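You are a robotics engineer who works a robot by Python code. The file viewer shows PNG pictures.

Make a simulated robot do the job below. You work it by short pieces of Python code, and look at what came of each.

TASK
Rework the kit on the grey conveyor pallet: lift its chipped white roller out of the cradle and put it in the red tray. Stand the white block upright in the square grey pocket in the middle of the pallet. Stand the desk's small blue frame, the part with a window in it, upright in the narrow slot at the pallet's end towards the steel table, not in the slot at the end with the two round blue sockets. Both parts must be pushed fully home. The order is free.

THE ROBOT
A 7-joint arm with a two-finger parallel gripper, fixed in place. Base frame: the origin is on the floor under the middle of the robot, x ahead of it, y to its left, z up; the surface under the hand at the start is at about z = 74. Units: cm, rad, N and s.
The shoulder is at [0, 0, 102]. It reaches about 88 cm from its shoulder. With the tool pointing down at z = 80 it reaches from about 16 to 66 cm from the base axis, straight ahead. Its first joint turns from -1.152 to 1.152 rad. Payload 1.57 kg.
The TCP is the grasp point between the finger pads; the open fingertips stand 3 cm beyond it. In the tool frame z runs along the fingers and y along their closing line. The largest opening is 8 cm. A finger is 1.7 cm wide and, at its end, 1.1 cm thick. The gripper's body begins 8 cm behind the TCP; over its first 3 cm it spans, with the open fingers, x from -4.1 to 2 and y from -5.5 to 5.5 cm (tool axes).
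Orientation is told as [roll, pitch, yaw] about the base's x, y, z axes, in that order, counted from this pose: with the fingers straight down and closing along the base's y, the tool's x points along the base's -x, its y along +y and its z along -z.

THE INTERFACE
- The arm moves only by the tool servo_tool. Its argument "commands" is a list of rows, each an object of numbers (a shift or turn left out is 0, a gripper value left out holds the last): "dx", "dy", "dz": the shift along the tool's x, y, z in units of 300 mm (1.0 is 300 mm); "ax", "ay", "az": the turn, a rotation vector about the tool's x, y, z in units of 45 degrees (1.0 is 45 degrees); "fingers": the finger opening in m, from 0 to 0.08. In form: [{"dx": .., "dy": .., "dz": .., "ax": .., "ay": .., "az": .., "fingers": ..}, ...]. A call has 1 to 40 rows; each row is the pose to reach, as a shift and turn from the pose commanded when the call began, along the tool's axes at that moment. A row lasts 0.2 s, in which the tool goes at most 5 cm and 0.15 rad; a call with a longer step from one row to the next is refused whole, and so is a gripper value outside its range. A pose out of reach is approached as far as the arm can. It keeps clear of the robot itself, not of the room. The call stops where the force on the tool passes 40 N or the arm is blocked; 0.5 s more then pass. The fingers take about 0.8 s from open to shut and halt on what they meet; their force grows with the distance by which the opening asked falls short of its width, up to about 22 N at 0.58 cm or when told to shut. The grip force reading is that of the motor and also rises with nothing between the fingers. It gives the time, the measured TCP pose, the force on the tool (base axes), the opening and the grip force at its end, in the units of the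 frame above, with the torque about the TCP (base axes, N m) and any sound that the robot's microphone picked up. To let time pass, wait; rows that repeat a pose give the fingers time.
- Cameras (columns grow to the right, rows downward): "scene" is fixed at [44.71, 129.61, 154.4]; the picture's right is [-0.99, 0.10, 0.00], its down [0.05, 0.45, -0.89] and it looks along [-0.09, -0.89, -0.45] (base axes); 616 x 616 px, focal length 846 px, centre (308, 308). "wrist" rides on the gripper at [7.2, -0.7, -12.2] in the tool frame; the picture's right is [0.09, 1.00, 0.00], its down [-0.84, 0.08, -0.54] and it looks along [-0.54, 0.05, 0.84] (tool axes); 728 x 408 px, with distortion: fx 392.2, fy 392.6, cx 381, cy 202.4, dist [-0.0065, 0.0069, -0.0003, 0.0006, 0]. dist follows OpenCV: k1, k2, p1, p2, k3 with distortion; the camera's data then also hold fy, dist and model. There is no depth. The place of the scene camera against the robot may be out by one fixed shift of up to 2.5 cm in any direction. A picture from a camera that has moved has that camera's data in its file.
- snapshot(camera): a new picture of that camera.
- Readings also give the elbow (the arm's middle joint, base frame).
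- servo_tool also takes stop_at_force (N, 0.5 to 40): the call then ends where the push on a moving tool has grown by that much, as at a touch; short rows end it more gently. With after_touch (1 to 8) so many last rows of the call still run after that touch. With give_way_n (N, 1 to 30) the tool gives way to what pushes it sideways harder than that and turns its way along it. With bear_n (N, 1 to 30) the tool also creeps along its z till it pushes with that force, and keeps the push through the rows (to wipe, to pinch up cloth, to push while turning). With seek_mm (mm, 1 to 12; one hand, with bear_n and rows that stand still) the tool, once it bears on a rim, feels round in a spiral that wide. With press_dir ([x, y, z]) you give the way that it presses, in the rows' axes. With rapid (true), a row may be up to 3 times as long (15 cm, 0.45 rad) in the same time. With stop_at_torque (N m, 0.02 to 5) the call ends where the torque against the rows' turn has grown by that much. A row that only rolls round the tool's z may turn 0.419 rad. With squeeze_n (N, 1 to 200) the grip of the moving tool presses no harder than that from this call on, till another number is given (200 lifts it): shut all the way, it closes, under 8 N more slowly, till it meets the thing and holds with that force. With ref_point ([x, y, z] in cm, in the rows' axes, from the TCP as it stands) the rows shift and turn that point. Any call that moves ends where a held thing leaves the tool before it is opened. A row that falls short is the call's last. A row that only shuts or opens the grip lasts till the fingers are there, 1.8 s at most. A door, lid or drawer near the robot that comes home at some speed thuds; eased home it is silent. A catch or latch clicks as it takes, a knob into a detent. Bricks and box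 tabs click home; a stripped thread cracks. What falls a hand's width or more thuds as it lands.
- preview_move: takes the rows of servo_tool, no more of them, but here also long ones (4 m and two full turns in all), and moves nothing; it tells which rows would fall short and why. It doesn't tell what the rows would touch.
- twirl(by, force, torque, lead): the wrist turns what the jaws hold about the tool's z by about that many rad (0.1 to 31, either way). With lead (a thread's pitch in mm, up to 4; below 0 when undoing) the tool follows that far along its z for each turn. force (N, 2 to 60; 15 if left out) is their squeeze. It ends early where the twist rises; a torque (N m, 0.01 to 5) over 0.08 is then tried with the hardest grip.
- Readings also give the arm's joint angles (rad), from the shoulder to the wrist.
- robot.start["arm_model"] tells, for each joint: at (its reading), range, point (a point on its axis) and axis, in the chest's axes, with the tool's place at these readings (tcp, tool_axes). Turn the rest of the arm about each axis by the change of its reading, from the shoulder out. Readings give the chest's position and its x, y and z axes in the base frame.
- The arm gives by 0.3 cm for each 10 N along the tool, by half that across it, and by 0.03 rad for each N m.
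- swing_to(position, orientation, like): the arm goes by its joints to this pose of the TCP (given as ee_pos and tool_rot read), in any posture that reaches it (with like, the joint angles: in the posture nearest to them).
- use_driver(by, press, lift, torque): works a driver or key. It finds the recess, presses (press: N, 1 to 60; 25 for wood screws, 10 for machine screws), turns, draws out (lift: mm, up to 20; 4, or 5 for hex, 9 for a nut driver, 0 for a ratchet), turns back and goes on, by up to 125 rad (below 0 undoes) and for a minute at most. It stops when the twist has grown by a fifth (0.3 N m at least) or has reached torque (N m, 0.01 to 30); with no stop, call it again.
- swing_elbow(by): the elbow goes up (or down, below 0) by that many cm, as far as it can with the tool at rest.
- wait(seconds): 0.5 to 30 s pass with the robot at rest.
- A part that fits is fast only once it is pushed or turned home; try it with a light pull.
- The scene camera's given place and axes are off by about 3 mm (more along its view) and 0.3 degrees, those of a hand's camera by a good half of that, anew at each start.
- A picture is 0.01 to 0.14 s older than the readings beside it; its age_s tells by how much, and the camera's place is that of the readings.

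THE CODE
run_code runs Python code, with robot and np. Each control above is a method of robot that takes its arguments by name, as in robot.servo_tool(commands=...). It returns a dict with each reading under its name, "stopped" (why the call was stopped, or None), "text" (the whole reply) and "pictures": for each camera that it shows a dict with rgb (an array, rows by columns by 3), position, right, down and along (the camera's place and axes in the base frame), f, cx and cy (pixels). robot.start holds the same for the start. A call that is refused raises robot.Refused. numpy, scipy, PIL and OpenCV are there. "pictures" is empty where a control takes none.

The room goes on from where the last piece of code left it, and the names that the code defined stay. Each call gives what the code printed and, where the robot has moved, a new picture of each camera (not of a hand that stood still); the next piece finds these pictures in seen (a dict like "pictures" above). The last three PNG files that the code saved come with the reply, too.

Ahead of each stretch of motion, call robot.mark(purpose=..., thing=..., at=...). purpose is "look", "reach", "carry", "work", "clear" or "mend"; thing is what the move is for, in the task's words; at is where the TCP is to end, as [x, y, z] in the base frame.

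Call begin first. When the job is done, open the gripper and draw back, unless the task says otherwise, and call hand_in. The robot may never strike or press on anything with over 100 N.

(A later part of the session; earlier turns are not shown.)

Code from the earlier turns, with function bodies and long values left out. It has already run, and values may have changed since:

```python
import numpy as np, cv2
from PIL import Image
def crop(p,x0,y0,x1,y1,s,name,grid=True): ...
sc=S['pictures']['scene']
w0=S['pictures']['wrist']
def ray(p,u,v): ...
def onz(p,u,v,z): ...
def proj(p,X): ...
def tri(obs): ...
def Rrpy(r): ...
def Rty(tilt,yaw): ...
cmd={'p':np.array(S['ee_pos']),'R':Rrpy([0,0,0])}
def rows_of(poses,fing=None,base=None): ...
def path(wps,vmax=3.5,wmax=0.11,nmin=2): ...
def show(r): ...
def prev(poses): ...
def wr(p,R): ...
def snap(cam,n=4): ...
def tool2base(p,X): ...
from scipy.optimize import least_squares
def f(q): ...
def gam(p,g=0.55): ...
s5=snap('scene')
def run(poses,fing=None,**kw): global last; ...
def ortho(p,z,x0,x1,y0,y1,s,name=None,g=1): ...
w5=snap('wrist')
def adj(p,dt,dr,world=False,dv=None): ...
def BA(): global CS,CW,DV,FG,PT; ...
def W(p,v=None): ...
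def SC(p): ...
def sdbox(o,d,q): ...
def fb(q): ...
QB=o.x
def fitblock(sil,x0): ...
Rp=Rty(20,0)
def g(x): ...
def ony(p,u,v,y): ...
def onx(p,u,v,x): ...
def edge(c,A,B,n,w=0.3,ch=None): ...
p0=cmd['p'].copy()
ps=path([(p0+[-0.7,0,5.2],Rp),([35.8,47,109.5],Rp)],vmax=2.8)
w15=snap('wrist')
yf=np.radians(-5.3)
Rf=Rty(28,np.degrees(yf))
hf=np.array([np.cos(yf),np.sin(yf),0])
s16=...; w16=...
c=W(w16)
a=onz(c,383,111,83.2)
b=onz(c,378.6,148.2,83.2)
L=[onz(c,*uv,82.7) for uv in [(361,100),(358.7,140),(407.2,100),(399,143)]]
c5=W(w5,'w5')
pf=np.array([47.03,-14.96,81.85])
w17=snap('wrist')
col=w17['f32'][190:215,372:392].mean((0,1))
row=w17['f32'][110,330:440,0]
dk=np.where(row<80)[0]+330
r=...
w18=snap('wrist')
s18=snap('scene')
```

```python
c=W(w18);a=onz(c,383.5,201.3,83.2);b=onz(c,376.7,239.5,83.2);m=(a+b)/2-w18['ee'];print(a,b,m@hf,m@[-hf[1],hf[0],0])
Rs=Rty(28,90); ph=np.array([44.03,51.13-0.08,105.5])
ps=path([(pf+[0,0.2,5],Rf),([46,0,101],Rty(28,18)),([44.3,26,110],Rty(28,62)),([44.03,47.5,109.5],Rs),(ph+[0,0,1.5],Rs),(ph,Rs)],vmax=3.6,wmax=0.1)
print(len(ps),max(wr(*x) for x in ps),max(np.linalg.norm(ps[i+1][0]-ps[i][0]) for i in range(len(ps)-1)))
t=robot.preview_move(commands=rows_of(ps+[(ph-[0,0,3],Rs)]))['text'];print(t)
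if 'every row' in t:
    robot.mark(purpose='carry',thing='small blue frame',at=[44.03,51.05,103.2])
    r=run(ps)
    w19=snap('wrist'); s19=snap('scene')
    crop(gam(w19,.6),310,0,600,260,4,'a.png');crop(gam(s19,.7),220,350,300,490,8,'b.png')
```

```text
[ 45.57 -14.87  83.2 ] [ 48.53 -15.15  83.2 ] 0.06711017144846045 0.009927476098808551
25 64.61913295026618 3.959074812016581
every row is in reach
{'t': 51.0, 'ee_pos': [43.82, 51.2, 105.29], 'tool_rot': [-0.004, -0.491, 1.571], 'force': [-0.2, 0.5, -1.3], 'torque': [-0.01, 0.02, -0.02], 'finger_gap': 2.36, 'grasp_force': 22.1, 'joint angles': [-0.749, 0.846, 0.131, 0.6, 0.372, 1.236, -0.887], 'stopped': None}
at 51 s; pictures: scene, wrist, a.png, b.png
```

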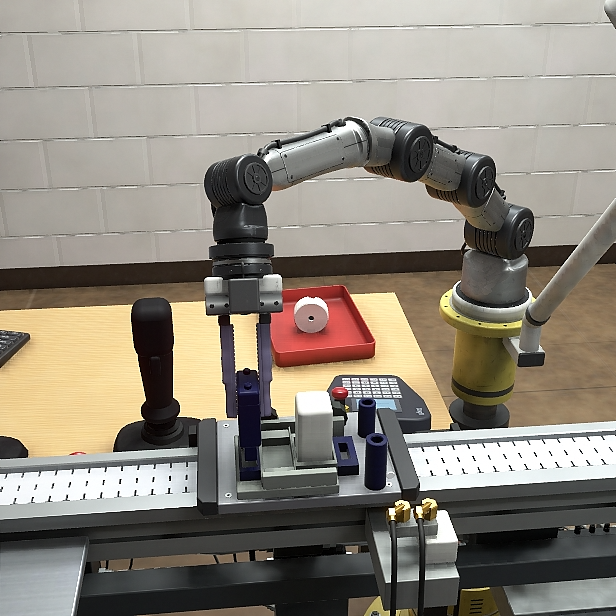

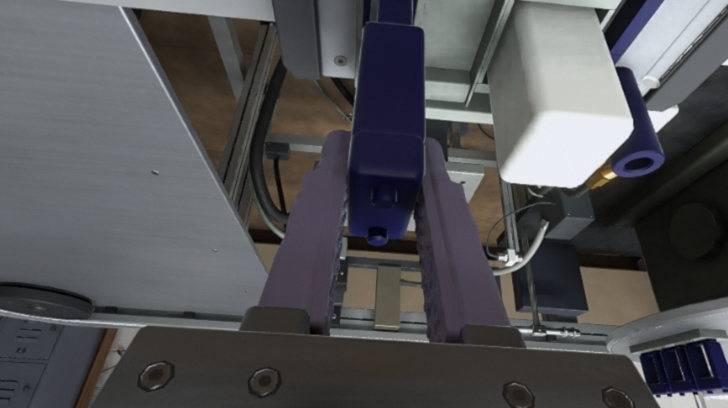

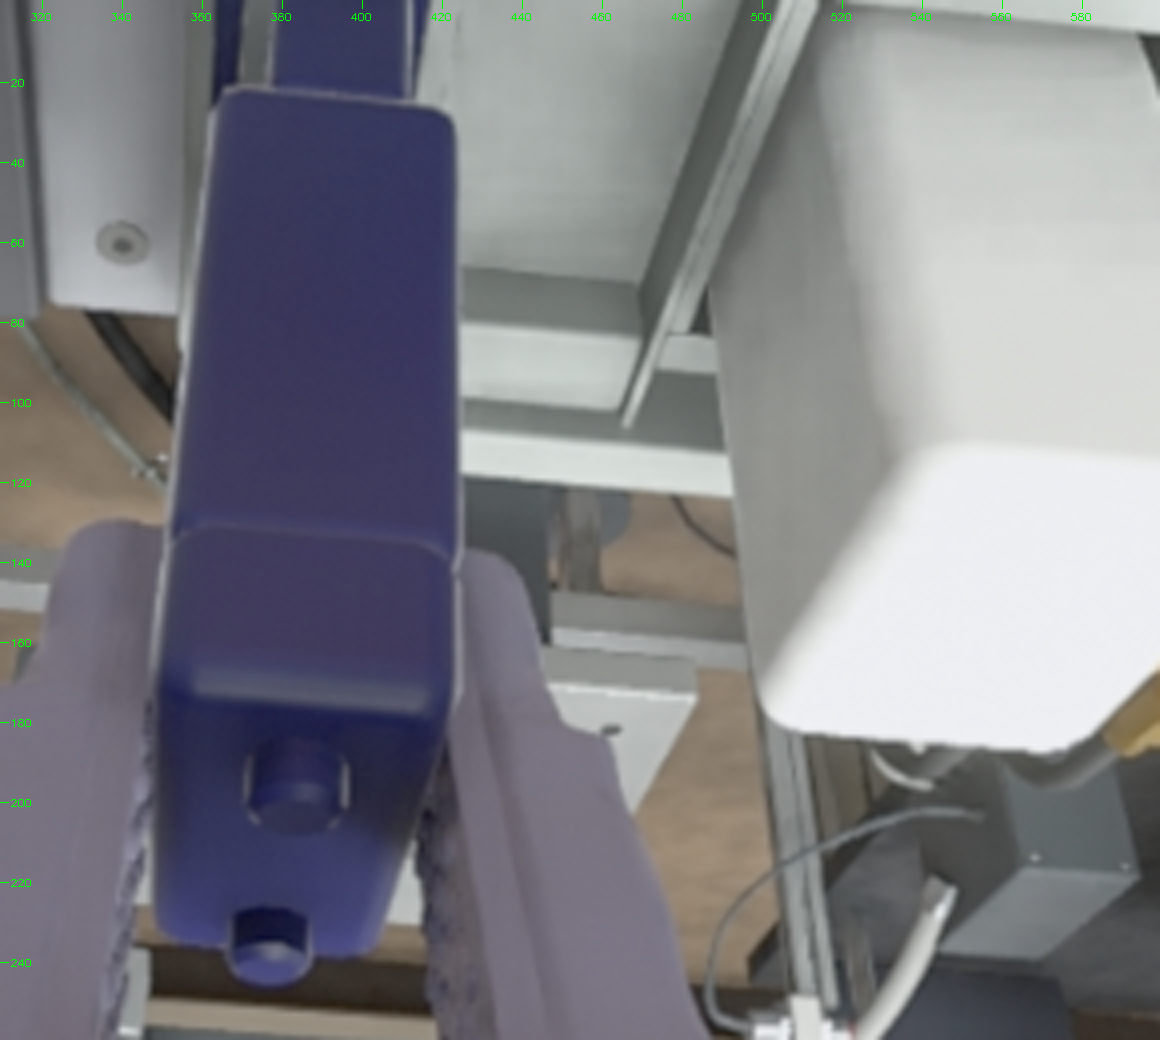

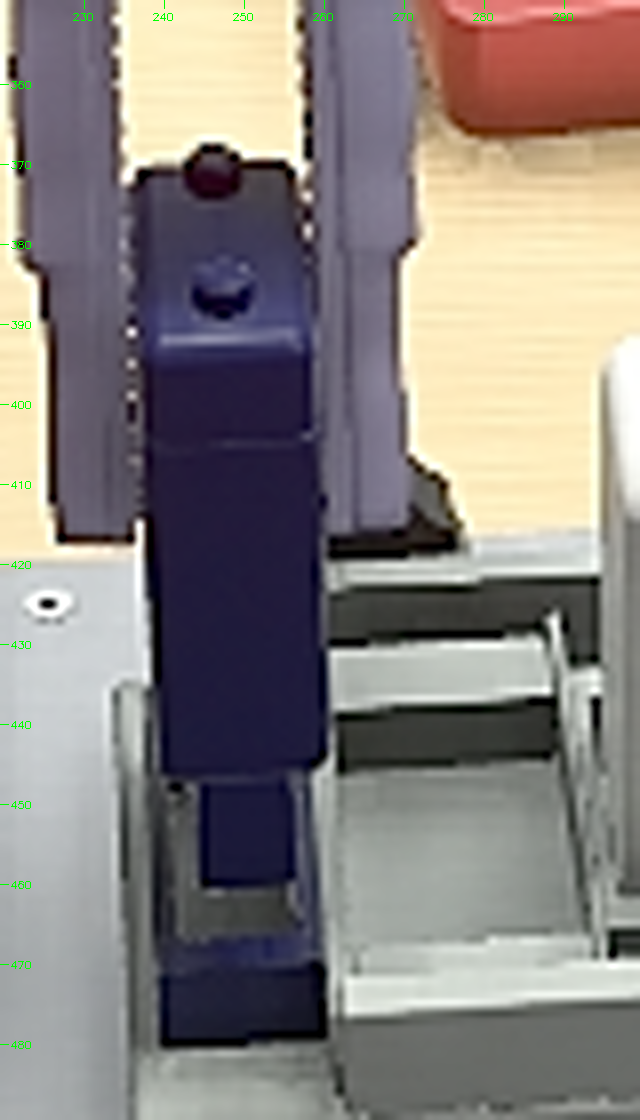

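```python
c=W(w19);s=SC(s19)
print('screw2',onz(c,340,60.5,94.46),PT['screw2'])
print('pocket far',onz(c,481.6,82.7,97),'slot +x wall',onz(c,369.3,10,97),'near inner',onz(c,560,5,97))
# refine this view's pose on pallet features
def rv(x):
    cc=adj(w19,CW[:3],CW[3:],dv=x)
    return np.r_[x[:3]/.1,x[3:]/.002,(onz(cc,340,60.5,94.46)-PT['screw2'])[:2]/.03,(onz(cc,481.6,82.7,97)[:2]-[38.82,53.52])/.03,(onz(cc,369.3,10,97)[0]-44.87)/.03,(onz(cc,560,5,97)[1]-48.82)/.03]
o=least_squares(rv,np.zeros(6),x_scale='jac');print(o.x,o.fun);cc=adj(w19,CW[:3],CW[3:],dv=o.x)
A=tri([(cc,383.7,201.3),(s,246,369.5)]);B=tri([(cc,376.7,240),(s,247.3,384)]);print(A,B,(A[0]+B[0])/2)
zb=(A[0][2]+B[0][2])/2-8.97;print('zb',zb,onz(s,244.5,460.3,zb),onz(s,256.3,460,zb))
print('tongue near',ony(cc,377.7,10,48.85),ony(cc,411,10,48.85))
```

```text
screw2 [46.59 55.36 94.46] [46.49 55.21 94.46]
pocket far [38.84 53.68 97.  ] slot +x wall [44.98 50.15 97.  ] near inner [36.88 49.01 97.  ]
[-0.08 -0.1  -0.09  0.   -0.    0.  ] [-0.82 -0.97 -0.87  0.15 -0.18  0.34  0.23 -0.41 -0.82 -0.54  0.84  1.24]
(array([ 43.88,  49.63, 106.75]), [0.03, 0.03]) (array([ 43.87,  52.64, 106.77]), [0.02, 0.02]) [ 43.88  51.14 106.76]
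zb 97.78813559420223 [44.54 53.74 97.79] [43.26 53.82 97.79]
tongue near [44.52 48.85 98.58] [43.2  48.85 98.36]
at 51 s; pictures: none, as the robot has not moved
```

```python
robot.mark(purpose='work',thing='small blue frame',at=[44.0,51.13,103.15])
p0=cmd['p'].copy()
ps=[(p0+[0.17,-0.06,-d],Rs) for d in (0.15,0.4,0.7,1.0,1.35,1.65,1.9,2.1,2.25,2.4,2.52,2.64,2.76,2.88,3.0,3.12)]
r=run(ps,stop_at_force=9)
w20=snap('wrist'); s20=snap('scene')
crop(gam(w20,.6),310,0,600,260,4,'a.png');crop(gam(s20,.6),220,350,300,490,8,'b.png')
```

```text
! t: 54.3
ee_pos: [44.06, 51.03, 103.49]
tool_rot: [-0.007, -0.492, 1.572]
force: [-0.1, 0.4, 1.0]
torque: [-0.01, 0.0, -0.02]
finger_gap: 2.36
grasp_force: 21.9
joint angles: [-0.744, 0.826, 0.171, 0.644, 0.382, 1.175, -0.916]
elbow: [22.48, 20.85, 121.86]
joints allow a turn about the tool's z of: [3.84, -2.094]
chest position: [0.16, 0.01, 102.11]
chest axes: [[1.0, 0.0, 0.0], [0.0, 1.0, 0.0], [0.0, 0.0, 1.0]]
stopped in row 14: the force on the tool changed by as much as was asked; the commanded pose now lies on the row's line, as far along as the tool got
at 54 s; pictures: scene, wrist, a.png, b.png
```

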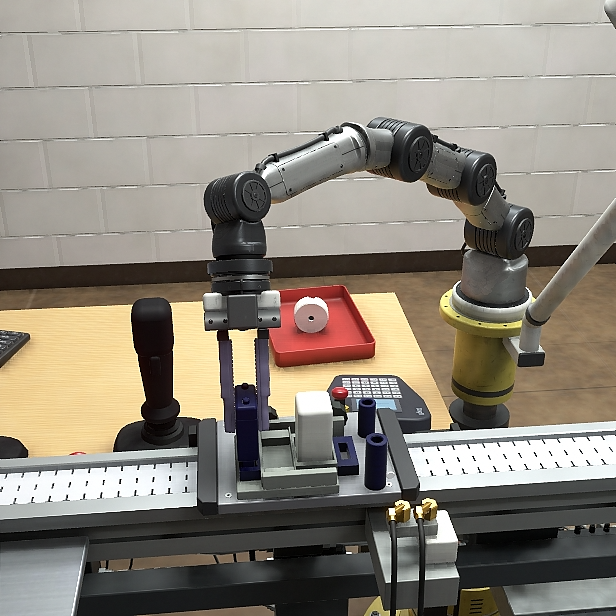

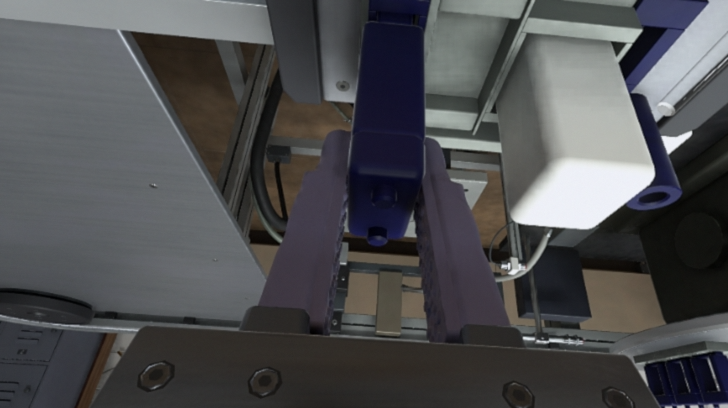

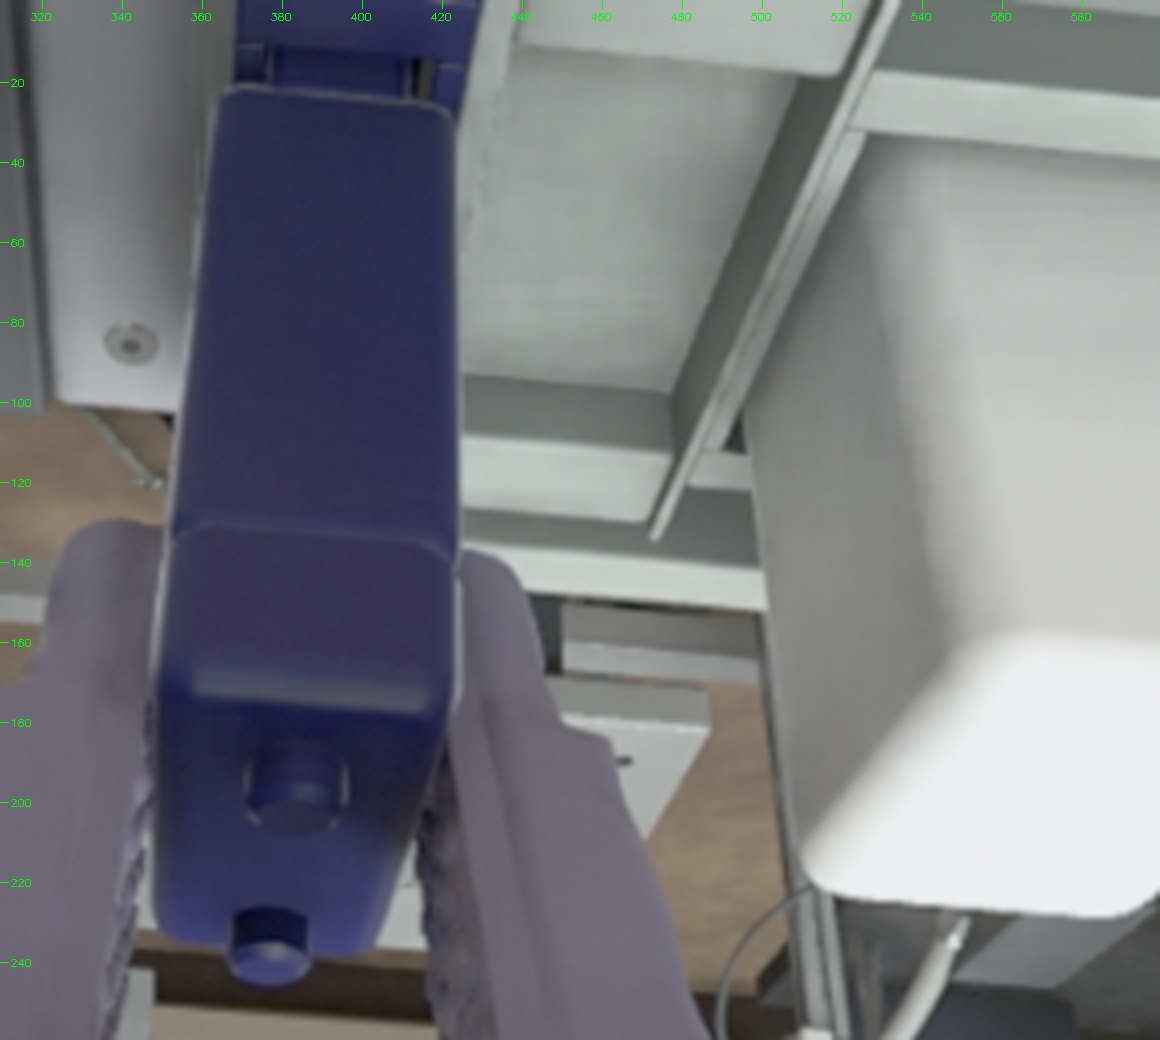

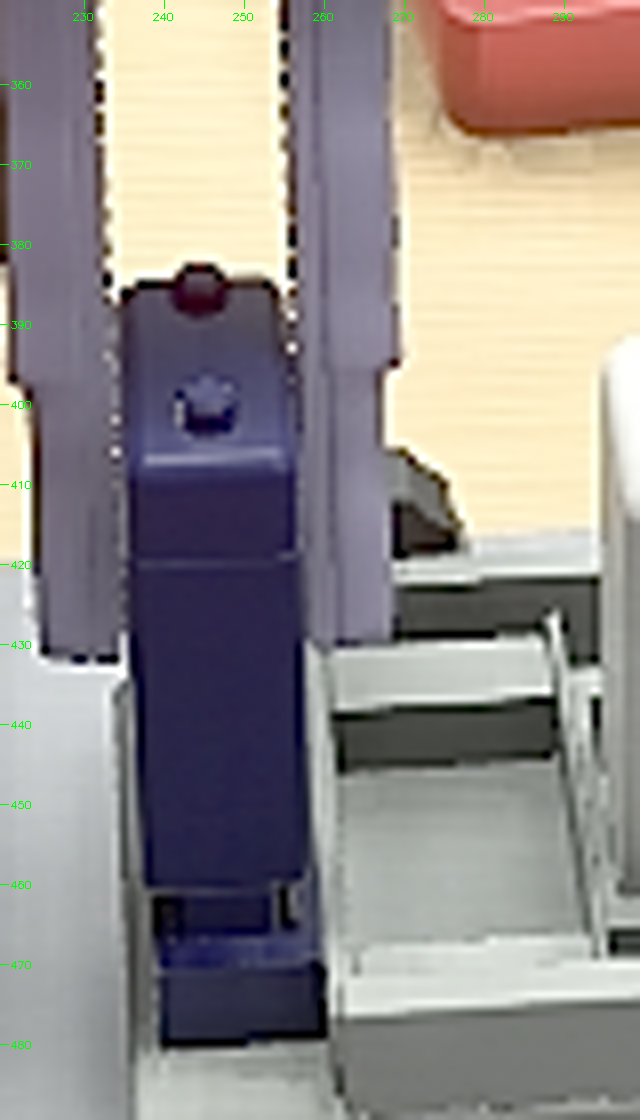

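```python
s=SC(s20)
def rv(x):
    cc=adj(w20,CW[:3],CW[3:],dv=x)
    E=[(onz(cc,*uv,X[2])-X)[:2]/.03 for uv,X in [((342,85.6),PT['screw2']),((490.6,111.7),np.array([38.82,53.52,97])),((526.5,31.7),np.array([38.82,48.82,97])),((375.5,10.6),np.array([44.87,48.54,97])),((418.7,14.5),np.array([43.18,48.54,97]))]]
    return np.r_[x[:3]/.1,x[3:]/.002,np.ravel(E)]
o=least_squares(rv,np.zeros(6),x_scale='jac');print(o.x,o.fun);cc=adj(w20,CW[:3],CW[3:],dv=o.x)
A=tri([(cc,383.7,201.3),(s,244.5,384.5)]);B=tri([(cc,376.7,240),(s,245.5,398.7)]);print(A,B,(A[0]+B[0])/2)
# shoulder height above the foot: desk picture vs now
c18=W(w18);print('desk: shoulder',onx(c18,395,22.8,44.66),'now',ony(cc,395,22.8,(A[0][1]+B[0][1])/2-2.4))
print('tongue bottom on desk',tri([(SC(s16),234.7,346.3),(W(w5,'w5'),446.6,164.7),(W(w0,'w0'),378.7,59.3)]))
print('hover: tongue height',ony(SC(s19),250,446.3,53.6),ony(SC(s19),250,460.1,53.6),'now shoulder',ony(s,248,460.3,53.5))
c=SC(s5);y=48.54+edge(c,[43.4,48.54,97],[44.7,48.54,97],[0,1,0],ch=2); print('slot floor',y,95.6+edge(c,[43.4,y,95.6],[44.7,y,95.6],[0,0,1],.5))
```

```text
[ 0.03  0.04 -0.1   0.    0.   -0.  ] [ 0.26  0.37 -0.98  0.25  0.09 -0.61  0.56 -0.24 -1.85 -0.84  0.11  0.07  0.41  0.75  0.69  0.15]
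(array([ 44.12,  49.56, 104.82]), [0.01, 0.01]) (array([ 44.14,  52.51, 104.87]), [0.0, 0.0]) [ 44.13  51.03 104.85]
desk: shoulder [ 44.66 -14.73  75.81] now [44.1  48.63 97.51]
tongue bottom on desk (array([ 44.69, -14.08,  74.19]), [0.03, 0.06, 0.05])
hover: tongue height [43.88 53.6  99.49] [43.94 53.6  97.67] now shoulder [44.16 53.5  97.58]
slot floor 48.58 95.69
at 54 s; pictures: none, as the robot has not moved
```

```python
cc20=cc
sil=[(cc20,[(530,223.5),(560,226.5),(585,228.5),(497,115),(503,160),(509,205)]),
(SC(s16),[(294.8,400),(294.8,425),(332.3,415),(331.6,450),(302,391),(322,390.3),(329.8,399)])]
def g(x):
    q=QB.copy();q[[0,1,3]]=x[:3];q[2]=x[3]+7.66;q[6]=x[3];q[4]=3.77;q[5]=4.35; return [sdbox(*ray(c,*uv),q)*c['f'] for c,L in sil for uv in L]
o=least_squares(lambda x:g(x-1),np.array([36.8,51.1,0,95.7])+1,diff_step=1e-4,x_scale='jac');print('block',o.x-1,o.fun)
robot.mark(purpose='work',thing='small blue frame',at=[44.06,51.03,103.2])
p0=cmd['p'].copy();print(p0)
r=run([(p0-[0,0,d],Rs) for d in (0.2,0.4,0.55,0.7,0.8,0.8,0.8)])
w21=snap('wrist'); s21=snap('scene')
crop(gam(w21,.6),310,0,600,260,4,'a.png');crop(gam(s21,.6),220,350,300,490,8,'b.png')
```

```text
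block [36.75 51.17 -0.   95.73] [-0.24  0.27  0.23  0.35 -0.19 -0.68  0.04  0.29 -0.24 -0.45 -0.11 -0.51 -0.18]
[ 44.14  51.01 103.49]
{'t': 55.7, 'ee_pos': [44.07, 51.05, 103.48], 'tool_rot': [-0.005, -0.491, 1.57], 'force': [-1.6, -0.8, 8.5], 'torque': [-0.19, 0.07, 0.01], 'finger_gap': 2.36, 'grasp_force': 21.8, 'joint angles': [-0.744, 0.833, 0.168, 0.639, 0.38, 1.182, -0.913], 'stopped': None}
at 56 s; pictures: scene, wrist, a.png, b.png
```

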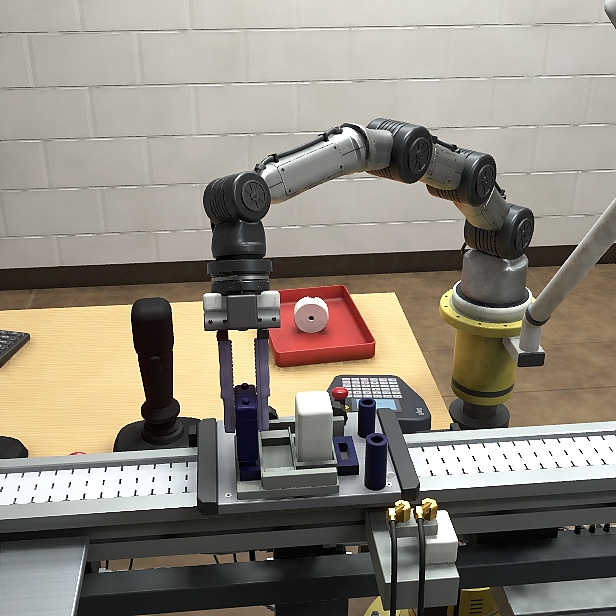

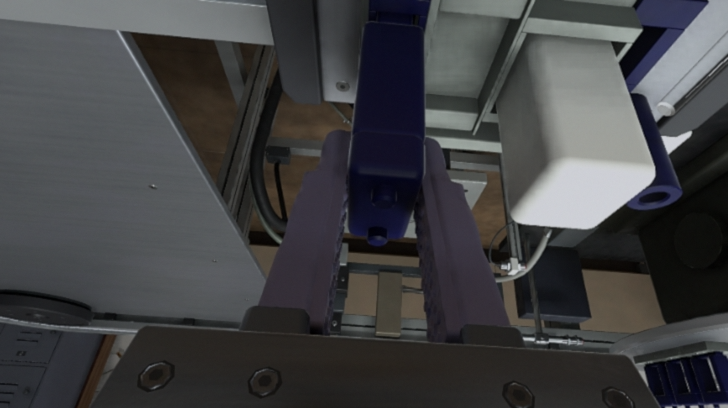

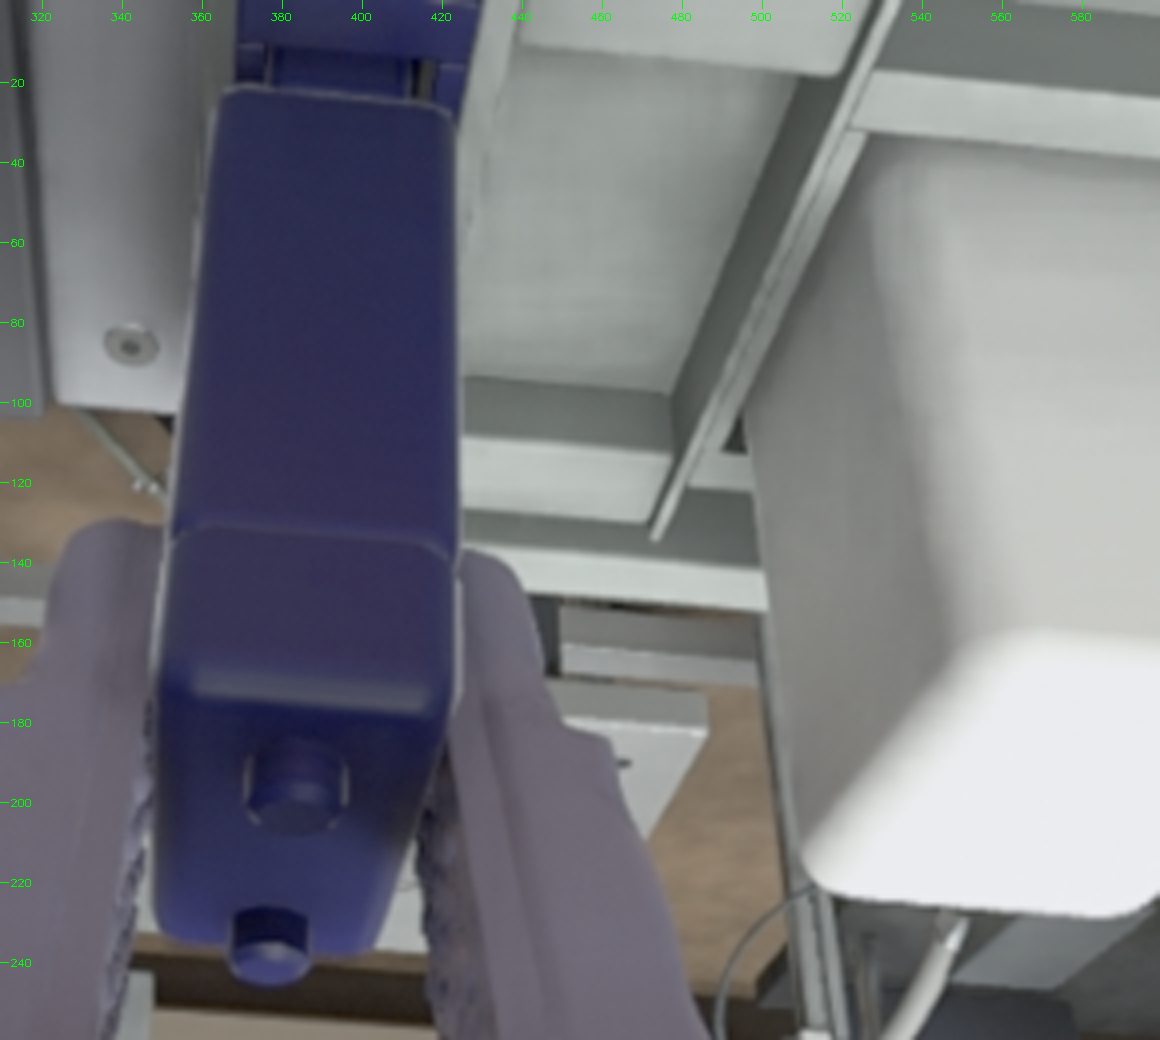

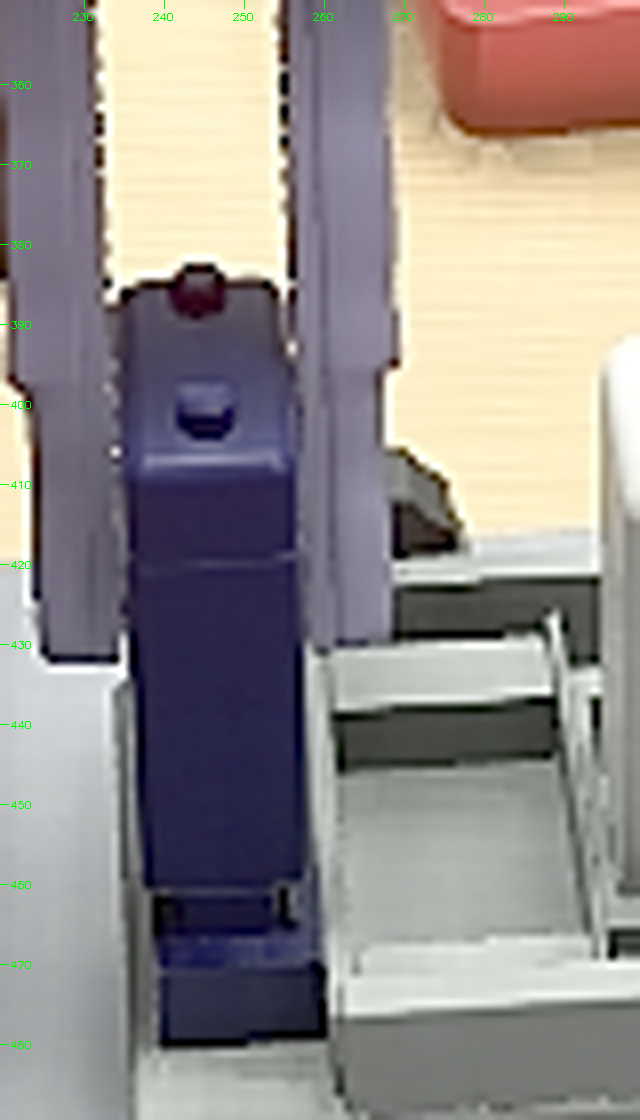

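```python
robot.mark(purpose='work',thing='small blue frame',at=[44.07,51.05,103.4])
r=run([(p0-[0,0,d],Rs) for d in (1.0,1.2,1.35,1.5,1.5,1.5)])
w22=snap('wrist'); s22=snap('scene')
crop(gam(w22,.6),310,0,600,260,4,'a.png');crop(gam(s22,.6),220,350,300,490,8,'b.png')
```

```text
!! t: 57.0
ee_pos: [44.03, 51.05, 103.46]
tool_rot: [-0.014, -0.496, 1.575]
force: [-0.6, -0.2, 16.5]
mean force: [-0.71, -0.8, 16.93]
torque: [-0.25, 0.09, 0.04]
finger_gap: 2.36
grasp_force: 22.0
joint angles: [-0.745, 0.82, 0.176, 0.651, 0.382, 1.164, -0.92]
elbow: [22.6, 20.56, 122.18]
joints allow a turn about the tool's z of: [3.84, -2.094]
chest position: [0.14, -0.01, 102.11]
chest axes: [[1.0, 0.0, 0.0002], [0.0, 1.0, 0.0002], [-0.0002, -0.0002, 1.0]]
at 57 s; pictures: scene, wrist, a.png, b.png
```

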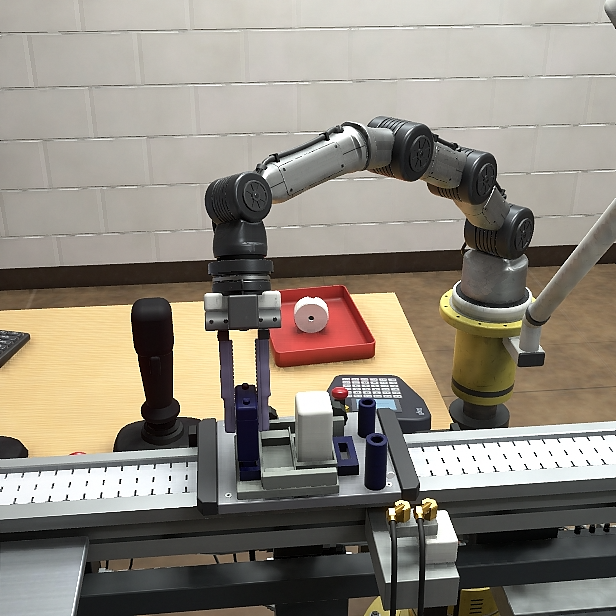

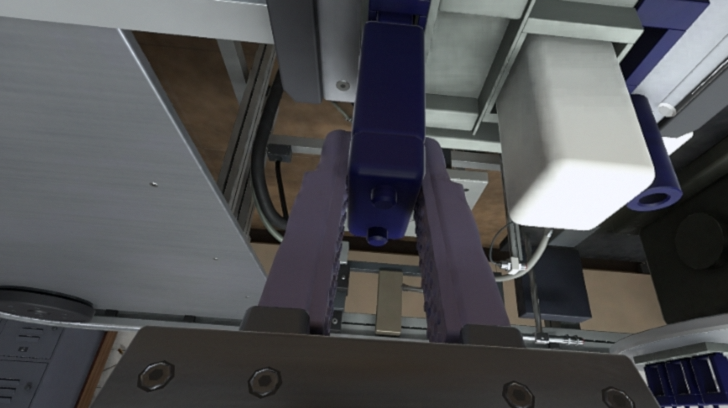

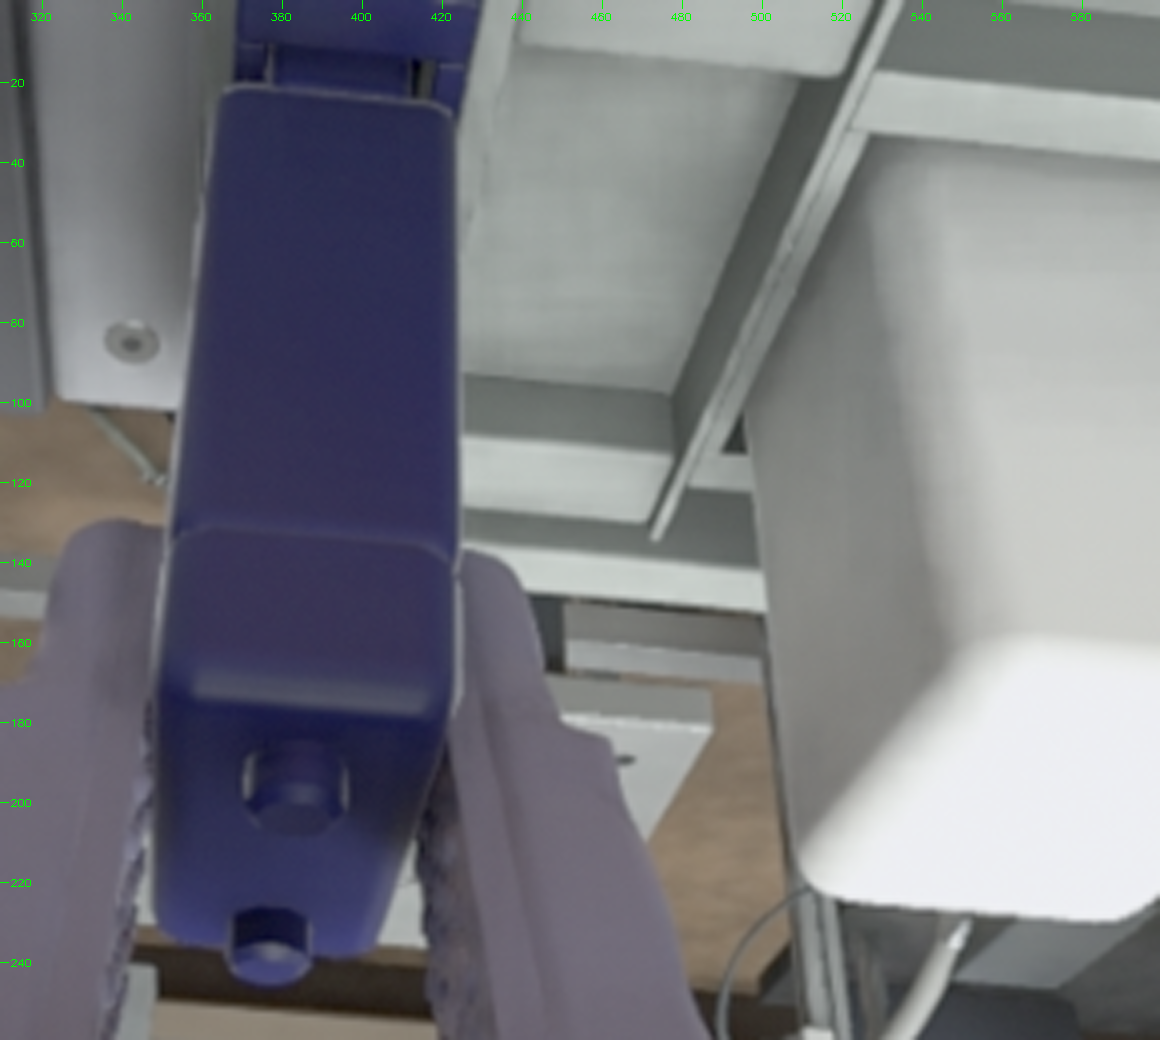

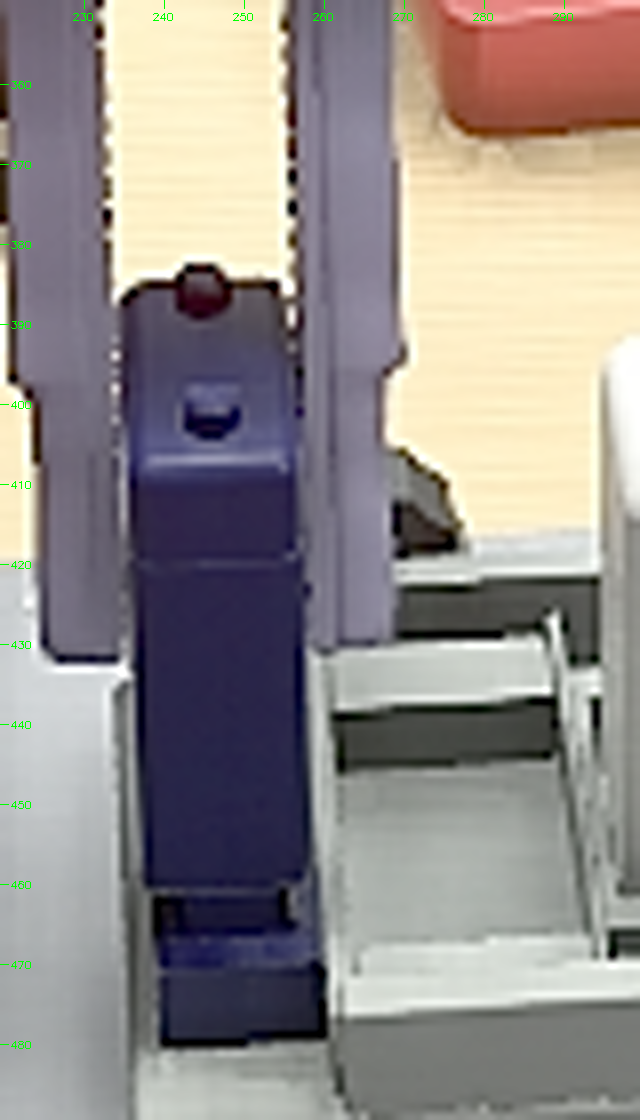

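```python
cmd['p']=p0-[0,0,1.5];cmd['R']=Rs
pe=np.array([42.5,37,116])
robot.mark(purpose='clear',thing='small blue frame',at=pe.tolist())
r=run([(p0-[0,0,d],Rs) for d in (0.8,0.1)])
if abs(r['ee_pos'][2]-103.48)<0.15 and r['force'][2]<7:
    q0=cmd['p'].copy()
    ps=path([(q0+[0,-2.2,5.2],Rs),(pe,Rty(18,90))],vmax=2.8)
    print(max(wr(*x) for x in ps))
    r=run([(q0,Rs)]+ps,fing=[0.045]*4+[0.08]*(len(ps)-3))
    w23=snap('wrist'); s23=snap('scene')
    crop(gam(w23,.7),300,0,560,220,4,'a.png');crop(gam(s23,.7),215,370,400,510,6,'b.png')
    d=np.abs(s23['f32']-sc['f32']).max(2);Image.fromarray(np.clip(d*3,0,255).astype(np.uint8)).save('c.png')
```

```text
{'t': 57.7, 'ee_pos': [44.09, 51.07, 103.48], 'tool_rot': [-0.002, -0.493, 1.57], 'force': [0.1, 0.3, 2.2], 'torque': [0.05, 0.02, 0.03], 'finger_gap': 2.36, 'grasp_force': 22.2, 'joint angles': [-0.744, 0.834, 0.166, 0.637, 0.382, 1.182, -0.915], 'stopped': None}
64.35930567646629
{'t': 60.5, 'ee_pos': [42.34, 37.02, 115.85], 'tool_rot': [0.005, -0.318, 1.57], 'force': [0.0, 0.4, -0.4], 'torque': [0.01, 0.0, 0.0], 'finger_gap': 7.97, 'grasp_force': 0.1, 'joint angles': [-0.614, 0.565, 0.101, 0.777, 0.262, 1.515, -0.949], 'stopped': None}
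at 60 s; pictures: scene, wrist, a.png, b.png, c.png
```

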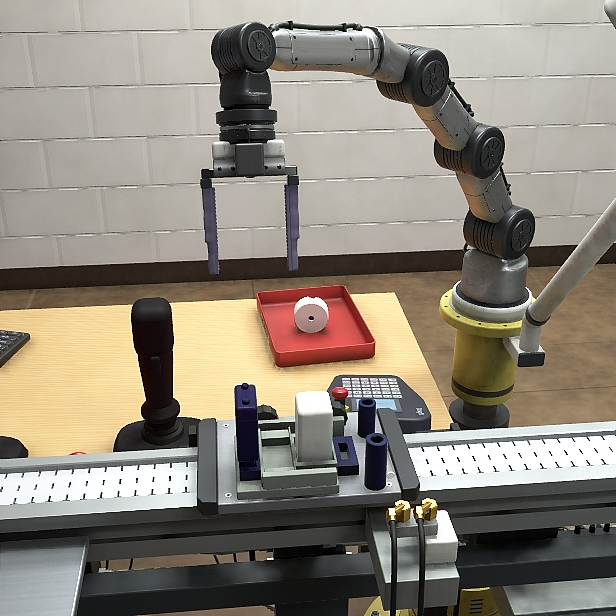

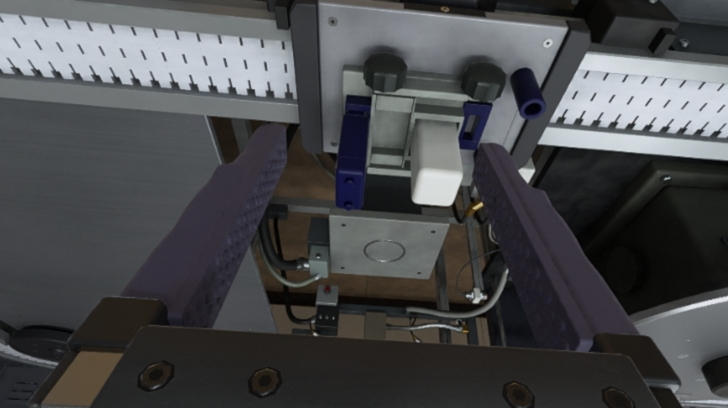

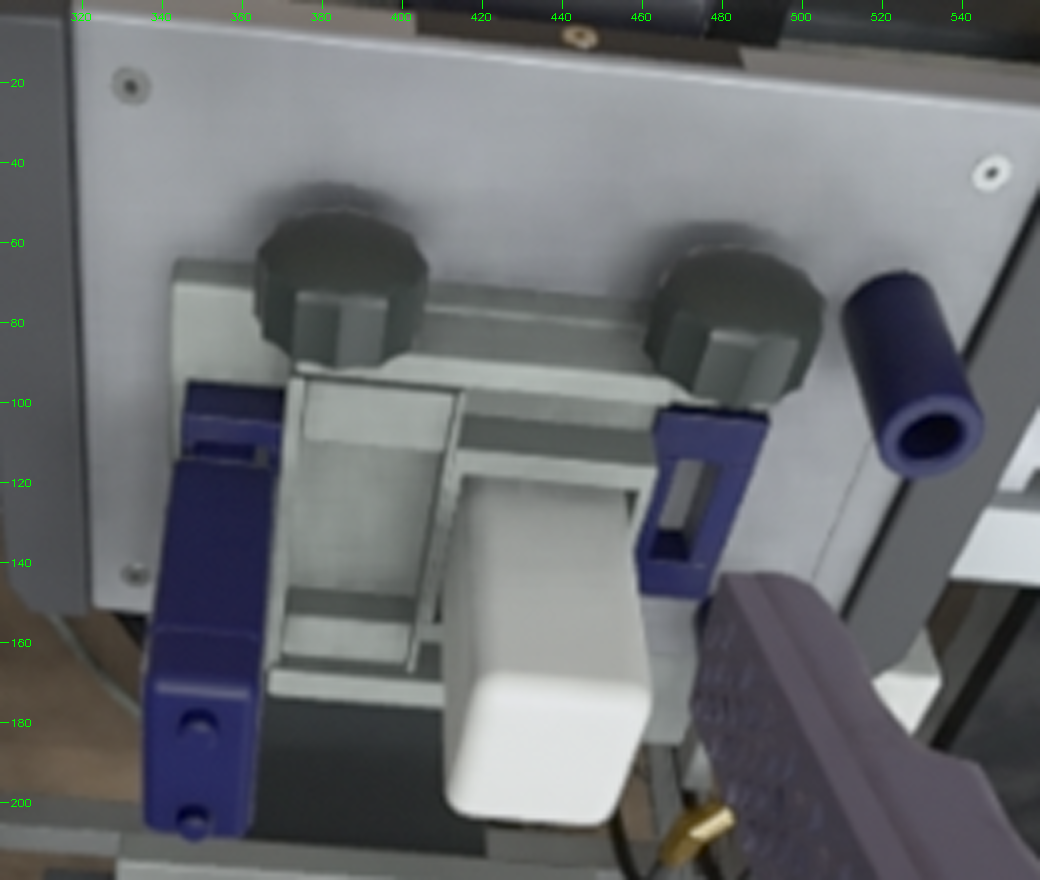

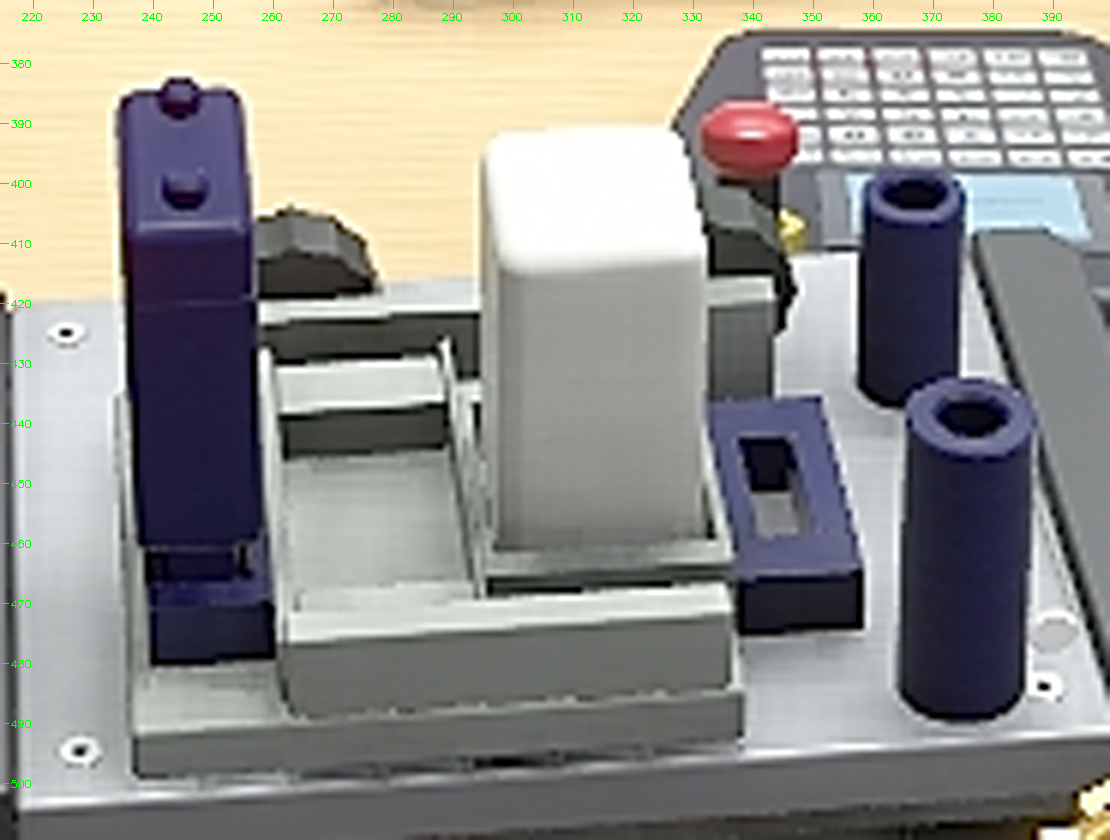

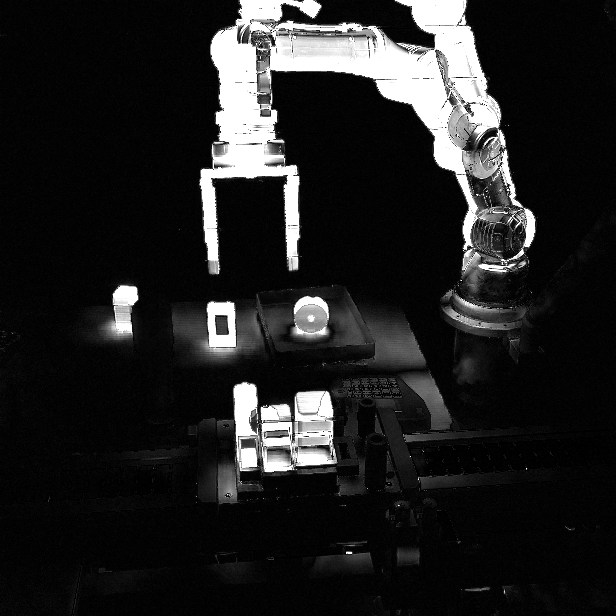

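Request:
hand_in()

```text
Handed in.
```

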